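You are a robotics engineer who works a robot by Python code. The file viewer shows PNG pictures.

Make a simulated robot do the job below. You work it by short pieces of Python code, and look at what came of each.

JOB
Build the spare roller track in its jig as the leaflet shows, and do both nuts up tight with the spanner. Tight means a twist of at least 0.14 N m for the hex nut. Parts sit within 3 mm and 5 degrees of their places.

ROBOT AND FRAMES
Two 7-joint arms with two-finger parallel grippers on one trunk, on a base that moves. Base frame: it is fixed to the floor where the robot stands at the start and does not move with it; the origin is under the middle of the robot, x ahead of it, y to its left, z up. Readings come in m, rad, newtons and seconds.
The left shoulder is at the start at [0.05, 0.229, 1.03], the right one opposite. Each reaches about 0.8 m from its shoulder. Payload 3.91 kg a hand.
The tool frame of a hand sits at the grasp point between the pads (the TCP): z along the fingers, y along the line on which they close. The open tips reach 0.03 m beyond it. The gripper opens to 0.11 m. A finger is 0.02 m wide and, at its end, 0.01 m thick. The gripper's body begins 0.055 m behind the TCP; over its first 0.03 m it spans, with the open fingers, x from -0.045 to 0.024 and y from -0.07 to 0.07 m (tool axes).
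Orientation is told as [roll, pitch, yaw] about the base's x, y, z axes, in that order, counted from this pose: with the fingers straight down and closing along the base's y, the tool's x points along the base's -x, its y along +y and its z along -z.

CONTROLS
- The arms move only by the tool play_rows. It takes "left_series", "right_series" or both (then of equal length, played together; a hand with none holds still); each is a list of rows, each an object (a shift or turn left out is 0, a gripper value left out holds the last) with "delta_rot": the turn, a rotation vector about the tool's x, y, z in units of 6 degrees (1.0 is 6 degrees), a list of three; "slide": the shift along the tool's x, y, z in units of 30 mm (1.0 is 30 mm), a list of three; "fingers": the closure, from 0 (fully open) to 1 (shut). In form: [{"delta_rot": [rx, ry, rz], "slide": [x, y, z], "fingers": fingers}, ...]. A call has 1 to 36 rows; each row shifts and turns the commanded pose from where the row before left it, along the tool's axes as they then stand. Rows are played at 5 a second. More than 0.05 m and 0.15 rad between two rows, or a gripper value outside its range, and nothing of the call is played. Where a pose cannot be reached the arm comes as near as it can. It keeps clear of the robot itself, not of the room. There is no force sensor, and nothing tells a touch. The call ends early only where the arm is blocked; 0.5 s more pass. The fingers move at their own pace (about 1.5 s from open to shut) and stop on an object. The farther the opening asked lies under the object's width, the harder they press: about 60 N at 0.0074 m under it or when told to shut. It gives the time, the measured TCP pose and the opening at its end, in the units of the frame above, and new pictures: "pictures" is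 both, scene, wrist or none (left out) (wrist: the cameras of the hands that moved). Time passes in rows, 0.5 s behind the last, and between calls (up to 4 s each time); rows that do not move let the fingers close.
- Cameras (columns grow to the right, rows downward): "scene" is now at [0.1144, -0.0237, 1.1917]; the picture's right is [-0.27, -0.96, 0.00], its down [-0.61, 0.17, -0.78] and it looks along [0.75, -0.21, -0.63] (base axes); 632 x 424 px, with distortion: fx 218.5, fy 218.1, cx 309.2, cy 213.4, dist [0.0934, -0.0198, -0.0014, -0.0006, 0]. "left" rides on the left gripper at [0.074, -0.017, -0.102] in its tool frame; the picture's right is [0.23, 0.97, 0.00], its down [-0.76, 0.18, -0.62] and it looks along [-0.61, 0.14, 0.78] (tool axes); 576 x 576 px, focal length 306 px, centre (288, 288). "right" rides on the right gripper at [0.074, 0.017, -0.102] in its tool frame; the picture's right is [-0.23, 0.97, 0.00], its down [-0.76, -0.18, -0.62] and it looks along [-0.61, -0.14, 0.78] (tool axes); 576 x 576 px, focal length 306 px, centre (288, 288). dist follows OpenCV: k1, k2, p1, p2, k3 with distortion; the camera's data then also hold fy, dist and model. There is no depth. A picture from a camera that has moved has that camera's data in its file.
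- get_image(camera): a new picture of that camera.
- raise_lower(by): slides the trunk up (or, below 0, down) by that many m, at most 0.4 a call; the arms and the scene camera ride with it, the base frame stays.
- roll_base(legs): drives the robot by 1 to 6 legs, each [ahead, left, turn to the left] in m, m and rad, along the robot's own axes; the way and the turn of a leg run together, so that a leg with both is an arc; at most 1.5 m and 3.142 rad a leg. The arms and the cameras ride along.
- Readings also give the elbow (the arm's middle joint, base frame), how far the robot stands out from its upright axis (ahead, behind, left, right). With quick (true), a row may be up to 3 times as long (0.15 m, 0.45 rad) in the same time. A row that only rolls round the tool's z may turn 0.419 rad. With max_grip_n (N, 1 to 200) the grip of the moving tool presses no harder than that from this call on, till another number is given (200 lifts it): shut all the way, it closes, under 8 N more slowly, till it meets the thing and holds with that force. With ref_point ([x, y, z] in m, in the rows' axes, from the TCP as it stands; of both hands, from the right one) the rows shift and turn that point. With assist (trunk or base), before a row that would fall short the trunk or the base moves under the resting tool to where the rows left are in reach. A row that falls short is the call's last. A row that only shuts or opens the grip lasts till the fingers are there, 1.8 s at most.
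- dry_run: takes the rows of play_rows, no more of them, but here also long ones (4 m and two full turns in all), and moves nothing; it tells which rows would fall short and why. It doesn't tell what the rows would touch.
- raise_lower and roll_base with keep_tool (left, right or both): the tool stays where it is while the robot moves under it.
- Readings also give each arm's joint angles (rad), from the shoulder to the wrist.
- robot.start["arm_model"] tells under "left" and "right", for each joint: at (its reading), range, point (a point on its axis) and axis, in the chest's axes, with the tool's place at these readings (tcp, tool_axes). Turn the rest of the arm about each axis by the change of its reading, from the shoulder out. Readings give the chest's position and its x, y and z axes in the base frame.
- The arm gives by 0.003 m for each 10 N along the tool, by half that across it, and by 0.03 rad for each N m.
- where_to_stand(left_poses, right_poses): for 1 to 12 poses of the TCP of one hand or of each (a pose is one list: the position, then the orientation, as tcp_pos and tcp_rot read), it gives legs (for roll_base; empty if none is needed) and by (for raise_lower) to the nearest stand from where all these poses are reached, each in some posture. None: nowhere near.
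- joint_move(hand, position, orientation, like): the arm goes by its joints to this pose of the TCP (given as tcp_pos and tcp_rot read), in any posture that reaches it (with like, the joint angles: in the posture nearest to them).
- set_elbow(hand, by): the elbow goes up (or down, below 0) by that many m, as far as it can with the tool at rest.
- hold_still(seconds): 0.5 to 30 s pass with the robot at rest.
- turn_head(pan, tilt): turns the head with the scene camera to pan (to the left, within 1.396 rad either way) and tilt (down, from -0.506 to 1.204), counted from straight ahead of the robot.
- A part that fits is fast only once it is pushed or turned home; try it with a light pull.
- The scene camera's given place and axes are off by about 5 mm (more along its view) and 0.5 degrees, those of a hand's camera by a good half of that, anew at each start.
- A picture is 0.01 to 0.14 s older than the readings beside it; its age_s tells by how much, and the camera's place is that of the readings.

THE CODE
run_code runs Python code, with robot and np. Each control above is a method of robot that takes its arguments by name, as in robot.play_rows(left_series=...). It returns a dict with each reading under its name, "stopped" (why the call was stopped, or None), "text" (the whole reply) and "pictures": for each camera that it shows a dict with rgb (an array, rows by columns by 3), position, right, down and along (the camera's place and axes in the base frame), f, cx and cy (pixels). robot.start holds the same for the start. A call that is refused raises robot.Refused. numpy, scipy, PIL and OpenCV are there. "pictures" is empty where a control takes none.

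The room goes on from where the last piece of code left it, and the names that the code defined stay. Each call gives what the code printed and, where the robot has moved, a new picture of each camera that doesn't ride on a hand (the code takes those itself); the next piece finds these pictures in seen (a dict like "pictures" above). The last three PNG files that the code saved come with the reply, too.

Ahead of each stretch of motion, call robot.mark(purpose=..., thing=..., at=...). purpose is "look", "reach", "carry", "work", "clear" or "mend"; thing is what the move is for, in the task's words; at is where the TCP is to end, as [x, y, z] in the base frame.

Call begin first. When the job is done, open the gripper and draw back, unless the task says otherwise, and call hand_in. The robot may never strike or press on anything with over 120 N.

Request:
begin()

```text
The code runs in /workdir/runs/start0.
t: 0.0
left_tcp_pos: [0.3507, 0.0286, 1.1547]
left_tcp_rot: [0.0, -0.001, -0.001]
left_opening: 0.1101
left_joint angles: [2.171, 0.26, -1.285, 1.47, -0.977, 2.011, -1.709]
left_elbow: [0.299, 0.2917, 1.2072]
right_tcp_pos: [0.3535, -0.326, 1.1651]
right_tcp_rot: [-0.001, -0.001, 0.0]
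right_opening: 0.1102
right_joint angles: [-0.136, 2.34, 0.646, 1.593, -0.75, 1.88, -2.667]
right_elbow: [0.0973, -0.4431, 1.2508]
trunk travel left (down, up): [-0.25, 0.253]
robot x, y, heading: [0.0021, -0.0003, -0.004]
stands out: [0.398, 0.295, 0.357, 0.517]
chest position: [-0.0003, -0.0, 1.0293]
chest axes: [[1.0, 0.0, 0.0], [0.0, 1.0, 0.0], [0.0, 0.0, 1.0]]
head pan, tilt: [-0.271, 0.682]
at 0 s; pictures: scene
```

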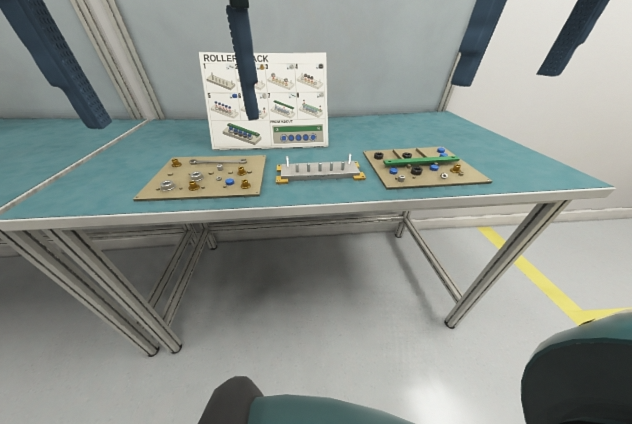

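```python
import numpy as np, cv2, json
from PIL import Image
print({k:(v if k not in('pictures','text') else None) for k,v in robot.start.items()})
for c in ['scene','left','right']:
    r=robot.get_image(camera=c)
    p=r['pictures'][c]
    print(c,{k:v for k,v in p.items() if k!='rgb'})
    im=Image.fromarray(p['rgb'])
    if c=='scene':
        im=im.crop((120,40,510,220)).resize((1560,720),Image.LANCZOS)
    im.save(c+'.png')
```

```text
{'stopped': None, 'text': None, 't': 0.0, 'left_tcp_pos': [0.3507, 0.0286, 1.1547], 'left_tcp_rot': [0.0, -0.001, -0.001], 'left_opening': 0.1101, 'left_joint angles': [2.171, 0.26, -1.285, 1.47, -0.977, 2.011, -1.709], 'left_elbow': [0.299, 0.2917, 1.2072], 'right_tcp_pos': [0.3535, -0.326, 1.1651], 'right_tcp_rot': [-0.001, -0.001, 0.0], 'right_opening': 0.1102, 'right_joint angles': [-0.136, 2.34, 0.646, 1.593, -0.75, 1.88, -2.667], 'right_elbow': [0.0973, -0.4431, 1.2508], 'trunk travel left (down, up)': [-0.25, 0.253], 'robot x, y, heading': [0.0021, -0.0003, -0.004], 'stands out': [0.398, 0.295, 0.357, 0.517], 'chest position': [-0.0003, -0.0, 1.0293], 'chest axes': [[1.0, 0.0, 0.0], [0.0, 1.0, 0.0], [0.0, 0.0, 1.0]], 'head pan, tilt': [-0.271, 0.682], 'pictures': None, 'arm_model': {'left': {'at': [2.17136, 0.26093, -1.28543, 1.46992, -0.97773, 2.00992, -1.70938], 'range': [[-1.15192, 2.96706], [-0.40143, 2.56563], [-2.56563, 2.56563], [0.03491, 2.51327], [-2.86234, 2.86234], [-2.00713, 2.00713], [-3.00197, 3.00197]], 'point': [[0.05, 0.1646, 0.0], [0.05, 0.229, 0.0], [0.1241, 0.253, 0.0508], [0.298, 0.2904, 0.1767], [0.3258, 0.2114, 0.2277], [0.3513, 0.0285, 0.3144], [0.3513, 0.0285, 0.2594]], 'axis': [[0.0, -1.0, 0.0], [-0.5652, 0.0, 0.825], [-0.7971, -0.2579, -0.5461], [0.6022, -0.272, -0.7505], [-0.1251, 0.8964, -0.4253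], [0.9904, 0.1382, 0.0], [0.0, 0.0001, 1.0]], 'slides': [False, False, False, False, False, False, False], 'tcp': [0.3513, 0.0285, 0.1244], 'tool_axes': [[-1.0, -0.0001, 0.0], [-0.0001, 1.0, -0.0001], [0.0, -0.0001, -1.0]]}, 'right': {'at': [-0.13579, 2.34101, 0.6463, 1.59401, -0.74997, 1.87955, -2.66599], 'range': [[-1.15192, 2.96706], [-0.40143, 2.56563], [-2.56563, 2.56563], [0.03491, 2.51327], [-2.86234, 2.86234], [-2.00713, 2.00713], [-3.00197, 3.00197]], 'point': [[0.05, -0.1646, 0.0], [0.05, -0.229, 0.0], [0.0588, -0.2958, 0.0642], [0.0962, -0.4431, 0.2203], [0.1798, -0.4154, 0.2634], [0.3526, -0.3265, 0.3254], [0.3526, -0.3265, 0.2704]], 'axis': [[0.0, -1.0, 0.0], [-0.9908, 0.0, 0.1354], [0.0943, -0.7178, 0.6899], [-0.5191, 0.5558, 0.6493], [0.8471, 0.4359, 0.3041], [-0.4575, 0.8892, -0.0001], [0.0003, 0.0, -1.0]], 'slides': [False, False, False, False, False, False, False], 'tcp': [0.3527, -0.3265, 0.1354], 'tool_axes': [[-1.0, 0.0003, -0.0003], [0.0003, 1.0, 0.0], [0.0003, 0.0, -1.0]]}}}
scene {'position': array([ 0.1144, -0.0237,  1.1917]), 'right': array([-0.2678, -0.9635,  0.    ]), 'down': array([-0.6079,  0.1689, -0.7759]), 'along': array([ 0.7475, -0.2078, -0.6309]), 'f': 218.5, 'cx': 309.2, 'cy': 213.4, 'fy': 218.1, 'dist': array([ 0.0934, -0.0198, -0.0014, -0.0006,  0.    ]), 'model': 'radial', 'age_s': 0.021}
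left {'position': array([0.2774, 0.0113, 1.2573]), 'right': array([-0.2265,  0.974 , -0.0011]), 'down': array([0.7619, 0.1779, 0.6228]), 'along': array([ 0.6068,  0.1401, -0.7824]), 'f': 305.5, 'cx': 288.0, 'cy': 288.0, 'age_s': 0.022}
right {'position': array([ 0.2797, -0.3085,  1.2686]), 'right': array([ 2.275e-01,  9.738e-01, -3.000e-04]), 'down': array([ 0.7611, -0.1776,  0.6239]), 'along': array([ 0.6075, -0.1422, -0.7815]), 'f': 305.5, 'cx': 288.0, 'cy': 288.0, 'age_s': 0.04}
at 0 s; pictures: scene.png, left.png, right.png
```

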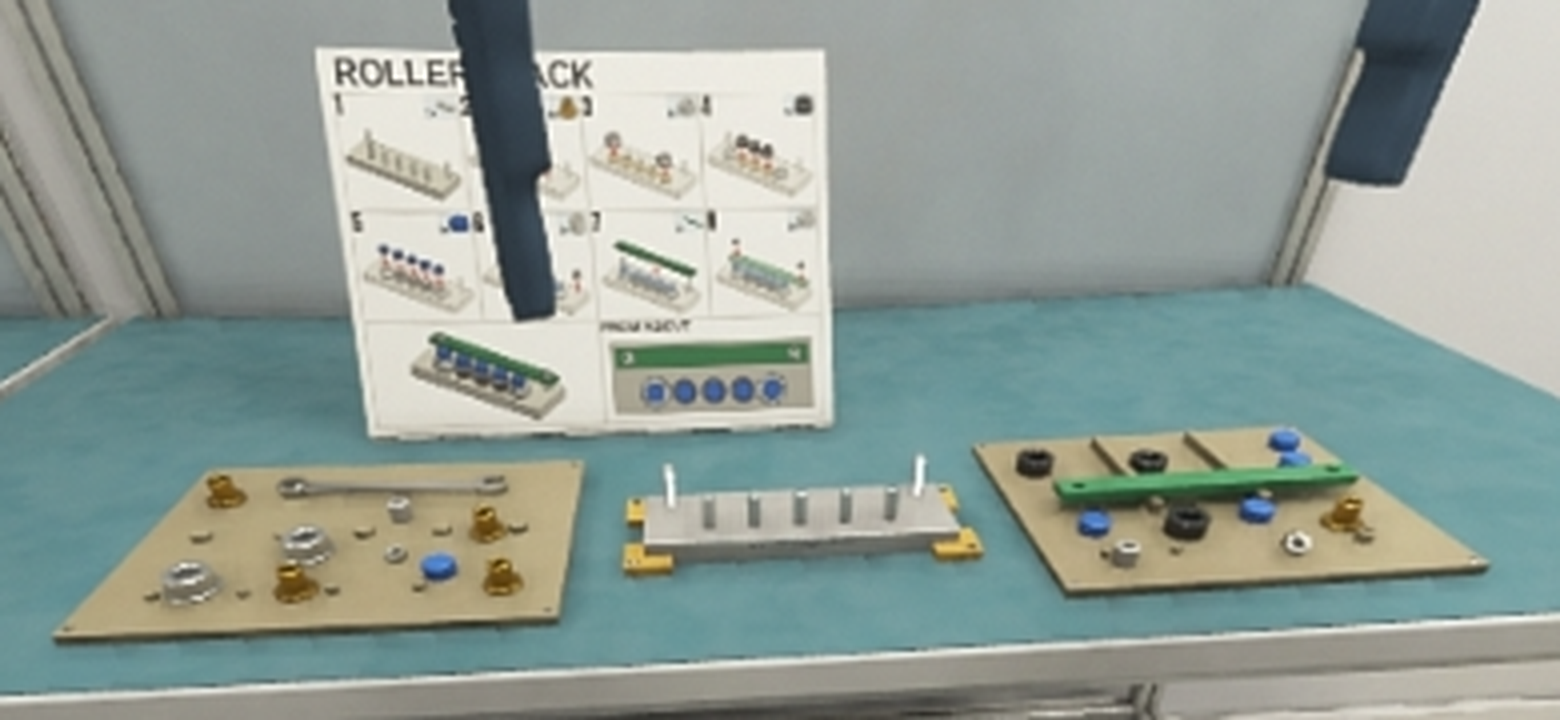

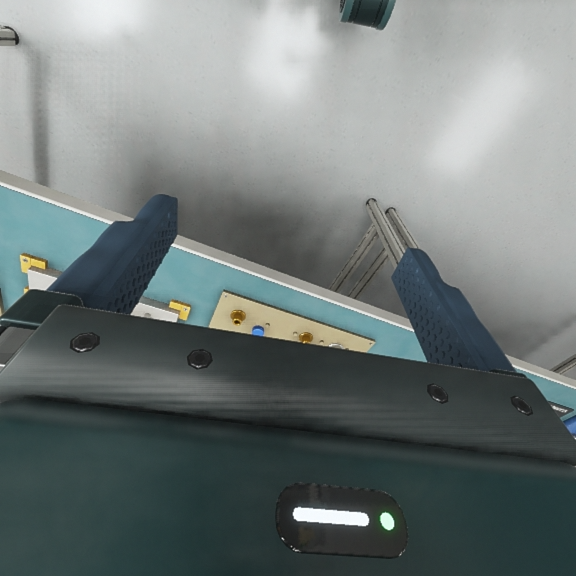

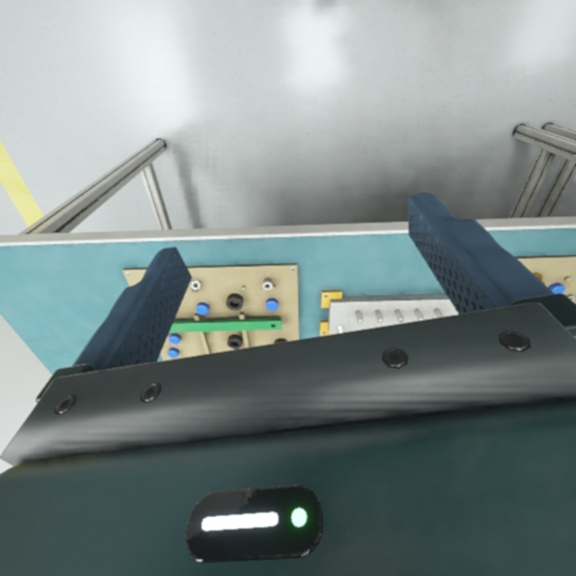

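```python
from scipy.spatial.transform import Rotation as Rot
def ray(p,u,v):
    f=p['f']; fy=p.get('fy',f)
    if p.get('dist') is not None:
        K=np.array([[f,0,p['cx']],[0,fy,p['cy']],[0,0,1]])
        xy=cv2.undistortPoints(np.array([[[u,v]]],float),K,np.array(p['dist'],float))[0,0]
    else: xy=((u-p['cx'])/f,(v-p['cy'])/fy)
    d=xy[0]*np.array(p['right'])+xy[1]*np.array(p['down'])+np.array(p['along'])
    return np.array(p['position']),d/np.linalg.norm(d)
def onz(p,u,v,z):
    o,d=ray(p,u,v); return o+d*(z-o[2])/d[2]
def tri(obs):
    A=np.zeros((3,3));b=np.zeros(3);rs=[]
    for p,u,v in obs:
        o,d=ray(p,u,v);M=np.eye(3)-np.outer(d,d);A+=M;b+=M@o;rs.append((o,M))
    x=np.linalg.solve(A,b)
    return x,[round(float(np.linalg.norm(M@(x-o))),4) for o,M in rs]
def proj(p,X):
    X=np.atleast_2d(X)-np.array(p['position'])
    c=np.stack([X@np.array(p['right']),X@np.array(p['down']),X@np.array(p['along'])],1)
    f=p['f']; fy=p.get('fy',f)
    K=np.array([[f,0,p['cx']],[0,fy,p['cy']],[0,0,1]])
    dist=np.array(p['dist'],float) if p.get('dist') is not None else np.zeros(5)
    return cv2.projectPoints(c.reshape(-1,1,3),np.zeros(3),np.zeros(3),K,dist)[0].reshape(-1,2)
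np.set_printoptions(precision=4,suppress=True,linewidth=160)
P0={c:robot.get_image(camera=c)['pictures'][c] for c in ['scene','left','right']}
S,L,R=P0['scene'],P0['left'],P0['right']
print(tri([(S,259.5,195.5),(L,224,291)]))
print(tri([(S,133.75,199.5),(L,375,341)]))
print(tri([(S,386.25,188.5),(R,297,264)]))
print(tri([(S,492,182),(R,123,269)]))
z=0.75
for n,(u,v) in dict(table_r=(614,188),table_l=(0,221),table_back=(446,112),jigl=(276,183),jigr=(365.5,180),leafl=(212,149),leafr=(328,147),lb_far_l=(172,158),lb_far_r=(266,155),rb_far_l=(363,151),rb_far_r=(445,147)).items():
    print(n,[onz(S,u,v,z) for z in (0.74,0.78)])
```

```text
(array([ 0.6197, -0.0234,  0.8566]), [0.0026, 0.0026])
(array([0.6723, 0.2714, 0.8623]), [0.0021, 0.0021])
(array([ 0.5446, -0.357 ,  0.8696]), [0.0015, 0.0015])
(array([ 0.4882, -0.6248,  0.8747]), [0.0017, 0.0017])
table_r [array([ 0.5005, -1.214 ,  0.74  ]), array([ 0.4663, -1.1086,  0.78  ])]
table_l [array([0.8505, 0.6876, 0.74  ]), array([0.7853, 0.6246, 0.78  ])]
table_back [array([ 1.4644, -1.378 ,  0.74  ]), array([ 1.3448, -1.2581,  0.78  ])]
jigl [array([ 0.8674, -0.0975,  0.74  ]), array([ 0.8007, -0.091 ,  0.78  ])]
jigr [array([ 0.7934, -0.446 ,  0.74  ]), array([ 0.7332, -0.4086,  0.78  ])]
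leafl [array([1.265 , 0.1553, 0.74  ]), array([1.1631, 0.1394, 0.78  ])]
leafr [array([ 1.1472, -0.4115,  0.74  ]), array([ 1.0558, -0.3771,  0.78  ])]
lb_far_l [array([1.1971, 0.3179, 0.74  ]), array([1.1012, 0.2876, 0.78  ])]
lb_far_r [array([ 1.1344, -0.0918,  0.74  ]), array([ 1.0441, -0.0857,  0.78  ])]
rb_far_l [array([ 1.0508, -0.5607,  0.74  ]), array([ 0.9679, -0.5132,  0.78  ])]
rb_far_r [array([ 0.9703, -0.9574,  0.74  ]), array([ 0.8945, -0.8747,  0.78  ])]
at 0 s; pictures: none, as the robot has not moved
```

```python
for n,(u,v) in dict(table_r=(614,188),table_l=(0,221),table_mid=(310,204),table_back=(446,112),jigl=(276,183),jigr=(365.5,180),leafl=(212,149),leafr=(328,147),lb_far_l=(172,158),lb_far_r=(266,155),rb_far_l=(363,151),rb_far_r=(445,147),lbnl=(133.75,199.5),lbnr=(259.5,195.5),rbnl=(386.25,188.5),rbnr=(492,182),legl=(180,350),legr=(450,326)).items():
    print(n,onz(S,u,v,0.86 if not n.startswith('leg') else 0))
im=Image.fromarray(S['rgb']).crop((190,45,340,155)).resize((1500,1100),Image.BICUBIC); im.save('leaf.png')
```

```text
table_r [ 0.3979 -0.8978  0.86  ]
table_l [0.6549 0.4986 0.86  ]
table_mid [ 0.5434 -0.1451  0.86  ]
table_back [ 1.1057 -1.0182  0.86  ]
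jigl [ 0.6674 -0.0779  0.86  ]
jigr [ 0.613  -0.3338  0.86  ]
leafl [0.9593 0.1077 0.86  ]
leafr [ 0.8728 -0.3085  0.86  ]
lb_far_l [0.9094 0.2271 0.86  ]
lb_far_r [ 0.8634 -0.0737  0.86  ]
rb_far_l [ 0.802 -0.418  0.86 ]
rb_far_r [ 0.7429 -0.7094  0.86  ]
lbnl [0.6757 0.271  0.86  ]
lbnr [ 0.6155 -0.0259  0.86  ]
rbnl [ 0.5554 -0.367   0.86  ]
rbnr [ 0.504  -0.6534  0.86  ]
legl [0.6982 0.449  0.    ]
legr [ 0.447  -0.8667  0.    ]
at 0 s; pictures: leaf.png
```

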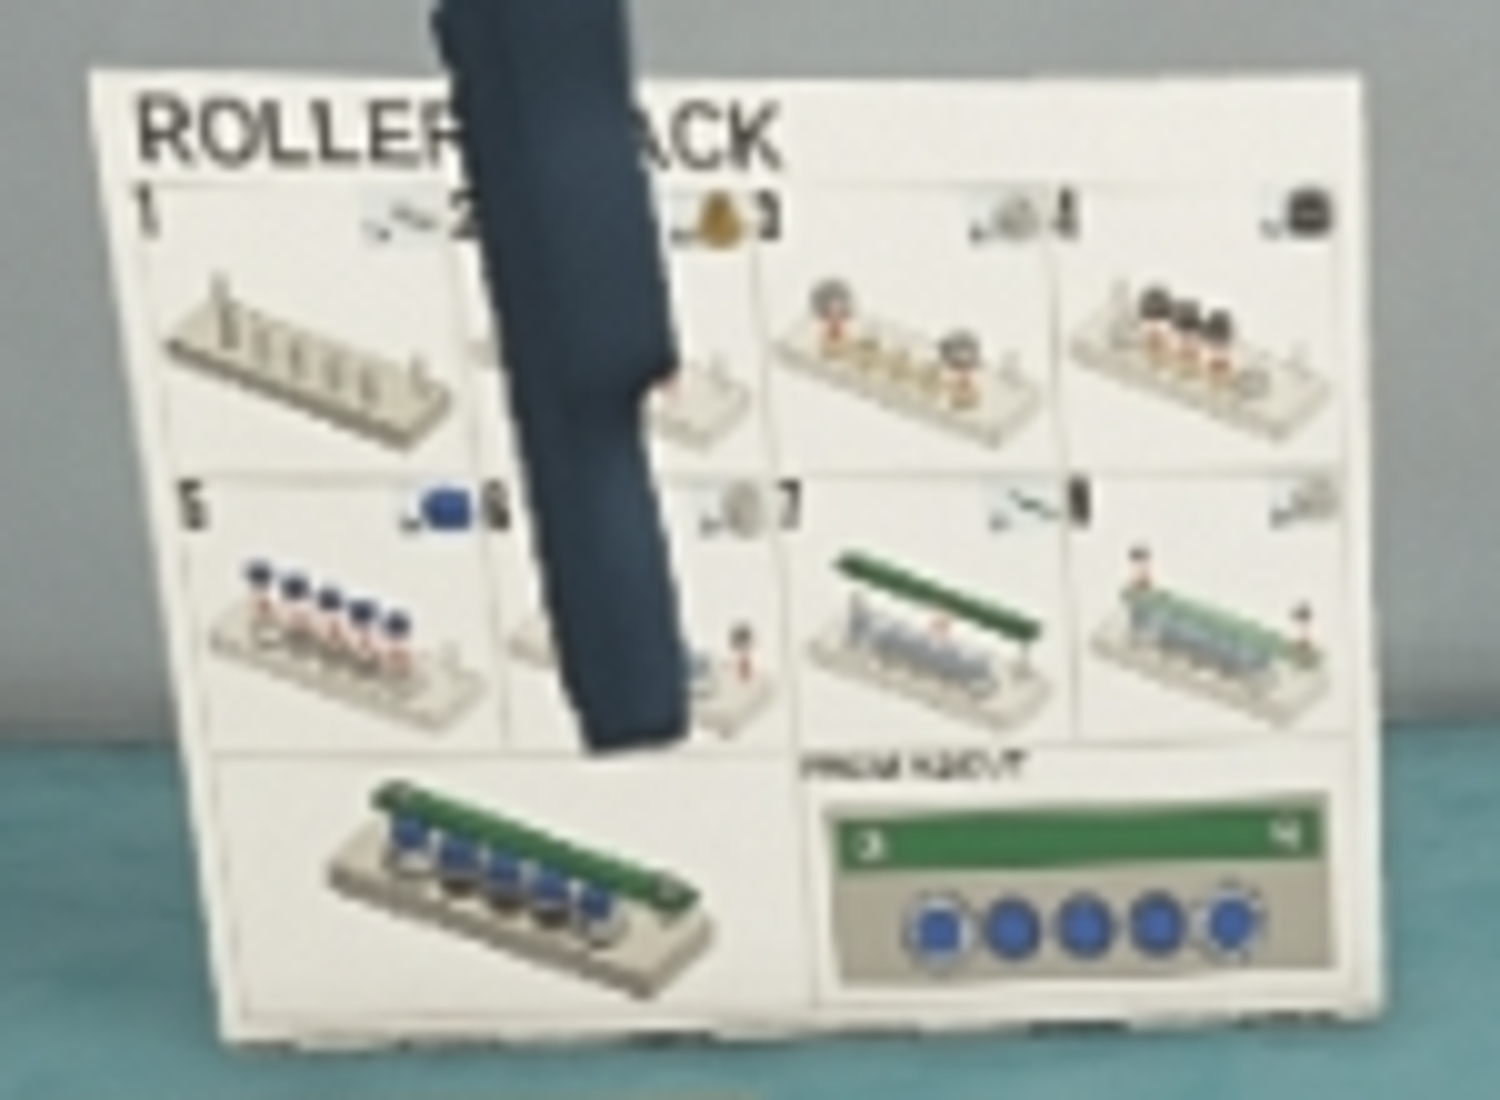

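```python
AM=robot.start['arm_model']
def fk(side,q,chest=(0,0,1.0293),cR=np.eye(3),full=False):
    m=AM[side]; T=np.eye(4); pts=[]; axs=[]
    for i in range(7):
        a=np.array(m['axis'][i]); a/=np.linalg.norm(a); p=np.array(m['point'][i])
        pts.append(T[:3,:3]@p+T[:3,3]); axs.append(T[:3,:3]@a)
        Rm=Rot.from_rotvec(a*(q[i]-m['at'][i])).as_matrix()
        Ti=np.eye(4);Ti[:3,:3]=Rm;Ti[:3,3]=p-Rm@p
        T=T@Ti
    pos=T[:3,:3]@np.array(m['tcp'])+T[:3,3]; Rt=T[:3,:3]@np.array(m['tool_axes']).T
    pos=cR@pos+np.array(chest); Rt=cR@Rt
    if full: return pos,Rt,[cR@p+np.array(chest) for p in pts],[cR@a for a in axs]
    return pos,Rt
R0=np.diag([-1.,1,-1])
def rpy2R(r): return Rot.from_euler('xyz',r).as_matrix()@R0
def R2rpy(Rm): return Rot.from_matrix(Rm@R0.T).as_euler('xyz')
for s in ['left','right']:
    m=AM[s];P=np.array(m['point']);print(s,np.linalg.norm(P[3]-P[1]),np.linalg.norm(P[5]-P[3]),np.linalg.norm(P[5]-m['tcp']))
print(tri([(S,238,380),(L,365,25)]))
zp=lambda u,v:(120+u/4,40+v/4)
th=-0.182; U=np.array([np.cos(th),np.sin(th),0]);V=np.array([-np.sin(th),np.cos(th),0])
parts0=dict(b1=(226,497),b2=(487,528),b3=(501,581),b4=(295,587),f1=(188,587),f2=(306,548),c1=(438,568),s1=(400,512),n1=(395,555),sp_l=(292,488),sp_r=(492,485),
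 k1=(1035,464),k2=(1149,462),k3=(1187,523),c2=(1095,523),c3=(1257,511),c4=(1294,462),c5=(1284,441),b5=(1346,518),s2=(1126,555),n2=(1297,544),rl=(1060,492),rr=(1355,474),
 p1=(710,527),p5=(892,518),st1=(671,505),st2=(918,494))
for n,(u,v) in parts0.items():
    X=onz(S,*zp(u,v),0.875); print(n,X,round(X@U,3),round(X@V,3))
```

```text
left 0.3106394211944131 0.3006556003137144 0.19
right 0.31065308625539195 0.3006368739858769 0.19000002631578766
(array([0.2413, 0.0686, 0.8033]), [0.0224, 0.0224])
b1 [0.8245 0.196  0.875 ] 0.775 0.342
b2 [0.7294 0.0117 0.875 ] 0.715 0.144
b3 [0.6519 0.006  0.875 ] 0.64 0.124
b4 [0.6773 0.1341 0.875 ] 0.642 0.254
f1 [0.6935 0.1977 0.875 ] 0.646 0.32
f2 [0.7296 0.1326 0.875 ] 0.694 0.262
c1 [0.6798 0.046  0.875 ] 0.66 0.168
s1 [0.7702 0.0725 0.875 ] 0.744 0.211
n1 [0.705  0.0742 0.875 ] 0.68 0.201
sp_l [0.83   0.1518 0.875 ] 0.789 0.3
sp_r [0.8004 0.0047 0.875 ] 0.786 0.149
k1 [ 0.7191 -0.4316  0.875 ] 0.785 -0.294
k2 [ 0.6946 -0.5205  0.875 ] 0.777 -0.386
k3 [ 0.5961 -0.485   0.875 ] 0.674 -0.369
c2 [ 0.6155 -0.4228  0.875 ] 0.682 -0.304
c3 [ 0.5971 -0.5436  0.875 ] 0.686 -0.427
c4 [ 0.6593 -0.6265  0.875 ] 0.762 -0.497
c5 [ 0.696  -0.6476  0.875 ] 0.802 -0.511
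b5 [ 0.5694 -0.594   0.875 ] 0.668 -0.481
s2 [ 0.5684 -0.4176  0.875 ] 0.635 -0.308
n2 [ 0.5479 -0.5358  0.875 ] 0.636 -0.428
rl [ 0.6678 -0.4247  0.875 ] 0.734 -0.297
rr [ 0.6267 -0.6533  0.875 ] 0.735 -0.529
p1 [ 0.6892 -0.1472  0.875 ] 0.704 -0.02
p5 [ 0.6655 -0.2831  0.875 ] 0.706 -0.158
st1 [ 0.7313 -0.1261  0.875 ] 0.742 0.008
st2 [ 0.6967 -0.3178  0.875 ] 0.743 -0.186
at 0 s; pictures: none, as the robot has not moved
```

```python
goal=0.29*U-0.089*V
x0,y0,h0=robot.start['robot x, y, heading']
d=goal[:2]-np.array([x0,y0]); dth=th-h0; a=h0+dth/2
leg=np.array([[np.cos(a),np.sin(a)],[-np.sin(a),np.cos(a)]])@d/np.sinc(dth/2/np.pi)
print(goal,leg,dth)
robot.mark(purpose='reach',thing='the jig and the parts on the bench',at=list(map(float,goal+0.35*U+0.029*V+[0,0,1.155])))
r=robot.roll_base(legs=[[float(leg[0]),float(leg[1]),float(dth)]])
print(r['text'])
```

```text
[ 0.2691 -0.14    0.    ] [ 0.2792 -0.1145] -0.178
t: 2.1
left_tcp_pos: [0.6181, -0.1704, 1.1545]
left_tcp_rot: [0.0, 0.001, -0.177]
left_opening: 0.1101
left_joint angles: [2.171, 0.26, -1.285, 1.47, -0.977, 2.011, -1.709]
left_elbow: [0.6105, 0.0963, 1.2066]
right_tcp_pos: [0.5566, -0.5197, 1.1659]
right_tcp_rot: [0.0, 0.001, -0.178]
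right_opening: 0.1102
right_joint angles: [-0.136, 2.34, 0.646, 1.593, -0.75, 1.88, -2.667]
right_elbow: [0.2857, -0.5889, 1.2511]
trunk travel left (down, up): [-0.25, 0.253]
robot x, y, heading: [0.2691, -0.1318, -0.179]
stands out: [0.398, 0.295, 0.357, 0.516]
chest position: [0.267, -0.1373, 1.0303]
chest axes: [[0.9842, -0.177, 0.0006], [0.177, 0.9842, -0.0003], [-0.0005, 0.0004, 1.0]]
head pan, tilt: [-0.271, 0.682]
at 2 s; pictures: scene
```

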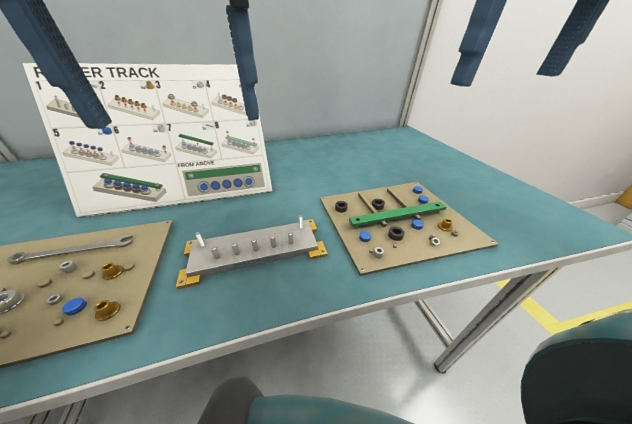

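```python
S1=seen['scene']
PH1={c:robot.get_image(camera=c)['pictures'][c] for c in ['left','right']}
robot.mark(purpose='look',thing='the leaflet, the jig and the parts',at=r['left_tcp_pos'])
r=robot.turn_head(pan=0.0,tilt=0.72)
print(r['text'])
S2=r['pictures']['scene']
def crop(p,box,k,name,rot=False):
    im=Image.fromarray(p['rgb'] if isinstance(p,dict) else p).crop(box).resize((int((box[2]-box[0])*k),int((box[3]-box[1])*k)),Image.BICUBIC)
    if rot: im=im.rotate(180)
    im.save(name)
crop(S1,(20,55,280,220),6,'a.png')
Image.fromarray(np.hstack([PH1['left']['rgb'],PH1['right']['rgb']])).save('b.png')
```

```text
t: 3.3
left_tcp_pos: [0.6187, -0.1724, 1.1546]
left_tcp_rot: [0.0, 0.001, -0.177]
left_opening: 0.1101
left_joint angles: [2.171, 0.262, -1.285, 1.47, -0.977, 2.011, -1.709]
left_elbow: [0.6149, 0.0963, 1.2046]
right_tcp_pos: [0.556, -0.5216, 1.1658]
right_tcp_rot: [0.0, 0.001, -0.178]
right_opening: 0.1102
right_joint angles: [-0.136, 2.34, 0.646, 1.593, -0.75, 1.88, -2.667]
right_elbow: [0.2831, -0.5896, 1.2482]
trunk travel left (down, up): [-0.25, 0.253]
robot x, y, heading: [0.267, -0.1361, -0.184]
stands out: [0.398, 0.295, 0.357, 0.517]
chest position: [0.2678, -0.1378, 1.0308]
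chest axes: [[0.9842, -0.1771, 0.0], [0.1771, 0.9842, 0.0], [0.0, 0.0, 1.0]]
head pan, tilt: [0.0, 0.721]
at 3 s; pictures: scene, a.png, b.png
```

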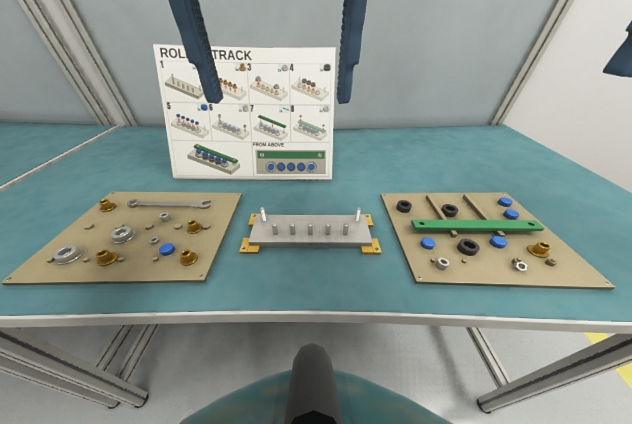

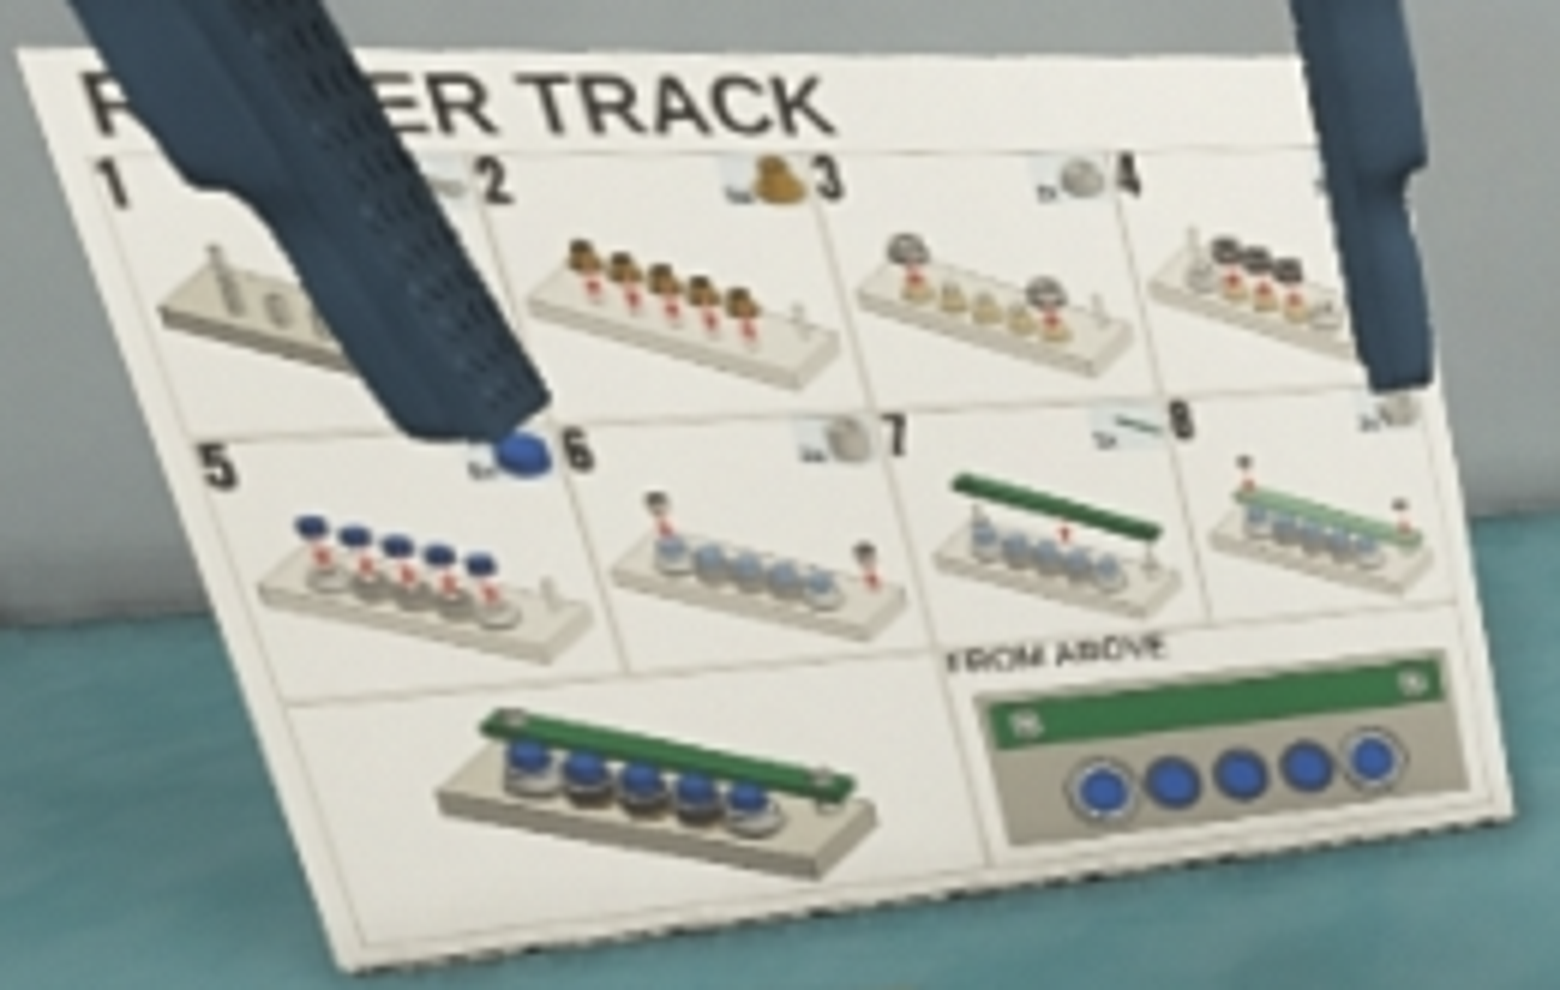

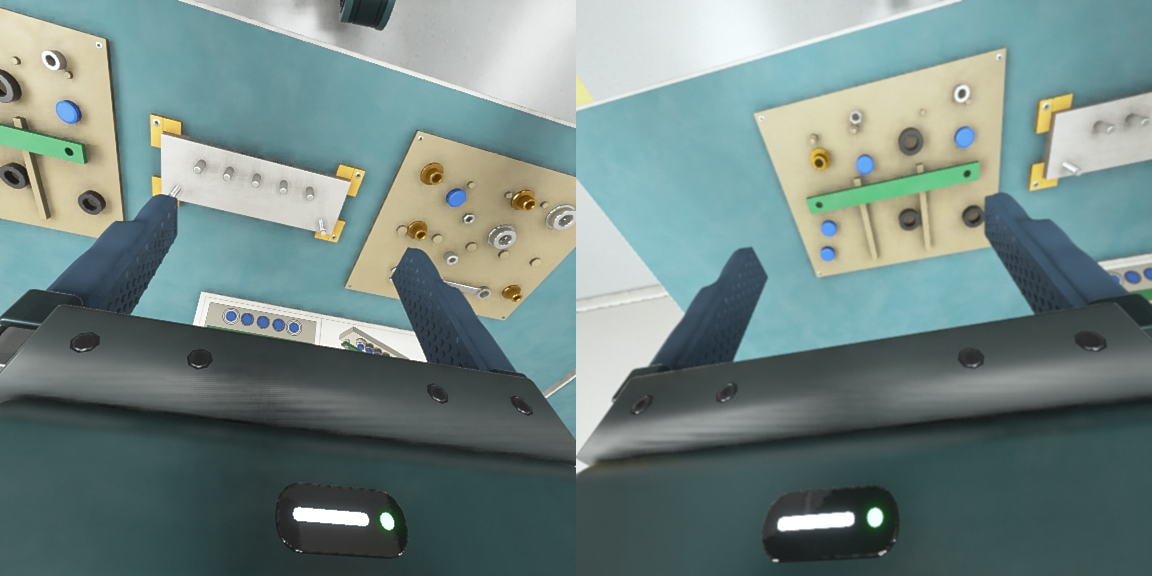

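```python
PH2={c:robot.get_image(camera=c)['pictures'][c] for c in ['left','right']}
for c in PH2: print({k:v for k,v in PH2[c].items() if k!='rgb'})
print({k:v for k,v in S2.items() if k!='rgb'})
crop(S2,(0,180,250,295),6,'a.png')
crop(S2,(370,180,620,295),6,'b.png')
crop(S2,(230,195,390,265),9,'c.png')
```

```text
{'position': array([ 0.5441, -0.1758,  1.2567]), 'right': array([-0.0499,  0.9988,  0.0013]), 'down': array([0.7821, 0.0383, 0.622 ]), 'along': array([ 0.6212,  0.0321, -0.7831]), 'f': 305.5, 'cx': 288.0, 'cy': 288.0, 'age_s': 0.025}
{'position': array([ 0.4889, -0.4908,  1.268 ]), 'right': array([ 0.3964,  0.9181, -0.0003]), 'down': array([ 0.7184, -0.31  ,  0.6227]), 'along': array([ 0.5716, -0.2471, -0.7825]), 'f': 305.5, 'cx': 288.0, 'cy': 288.0, 'age_s': 0.043}
{'position': array([ 0.3821, -0.1583,  1.1883]), 'right': array([-0.1772, -0.9842,  0.    ]), 'down': array([-0.6496,  0.117 , -0.7512]), 'along': array([ 0.7393, -0.1331, -0.66  ]), 'f': 218.5, 'cx': 309.2, 'cy': 213.4, 'fy': 218.1, 'dist': array([ 0.0934, -0.0198, -0.0014, -0.0006,  0.    ]), 'model': 'radial', 'age_s': 0.024}
at 3 s; pictures: a.png, b.png, c.png
```

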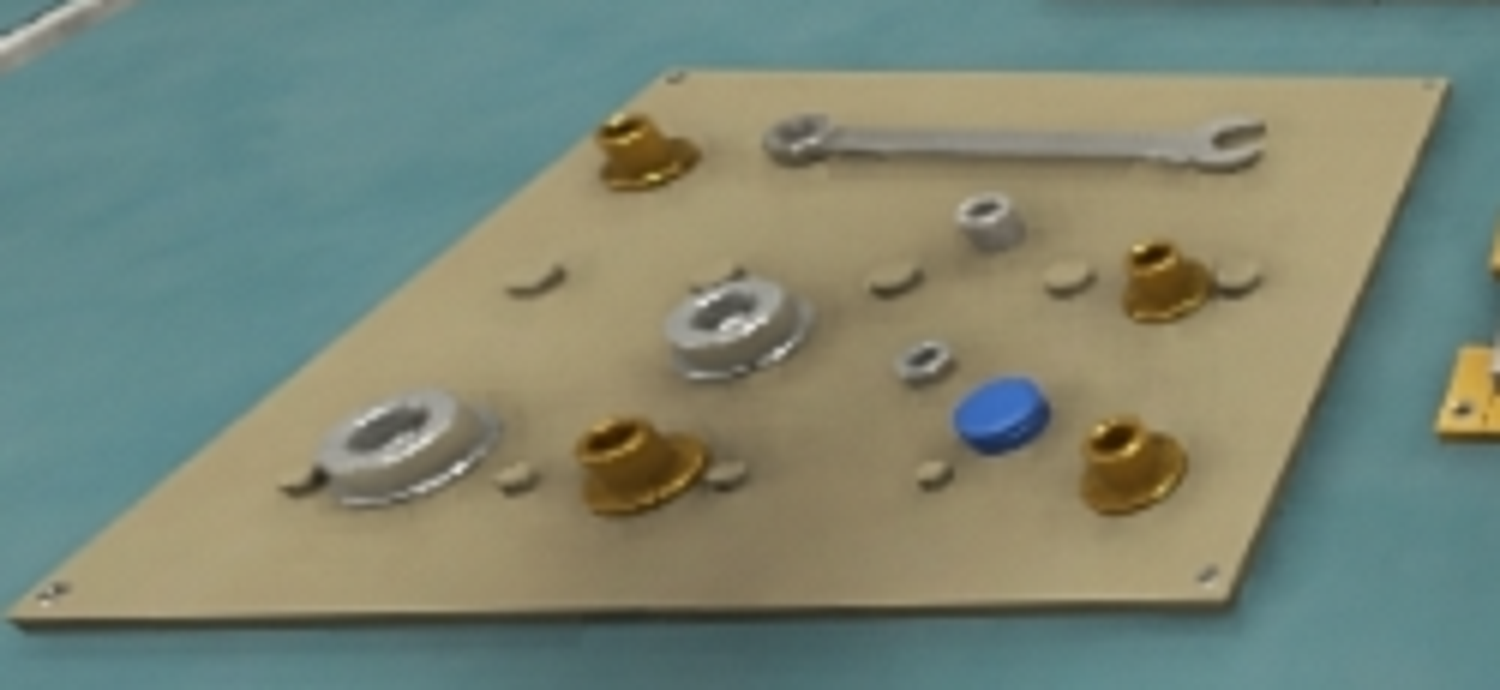

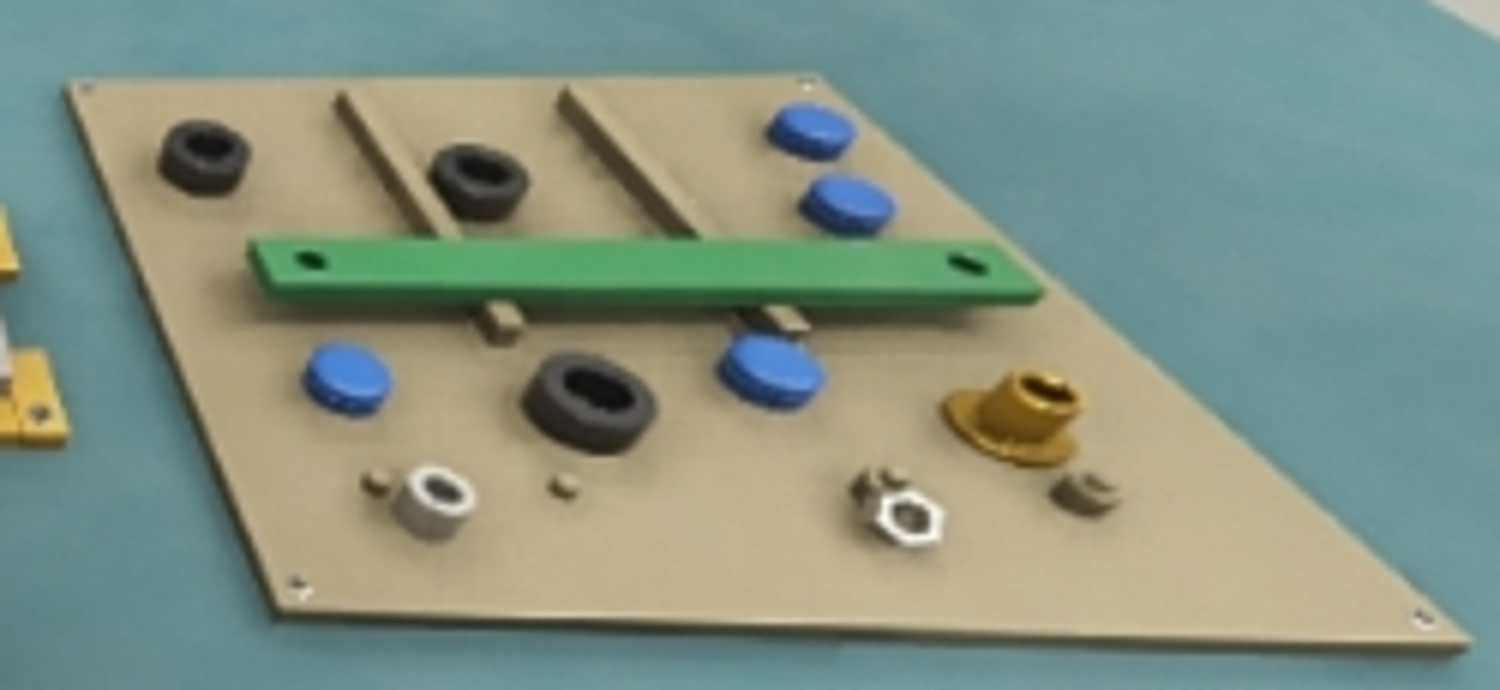

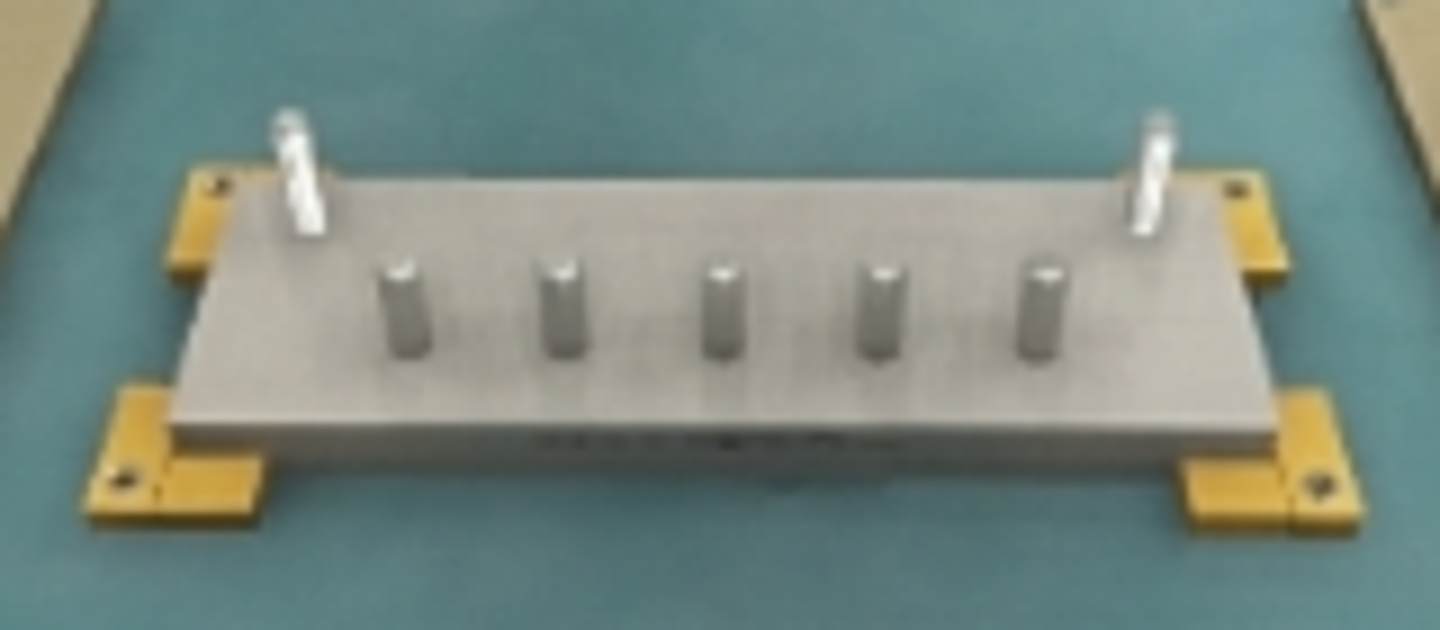

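```python
crop(PH2['left'],(336,120,576,330),5,'a.png')
crop(PH2['left'],(140,100,380,250),6,'b.png')
crop(PH2['right'],(170,40,440,290),5,'c.png')
```

```text
at 3 s; pictures: a.png, b.png, c.png
```

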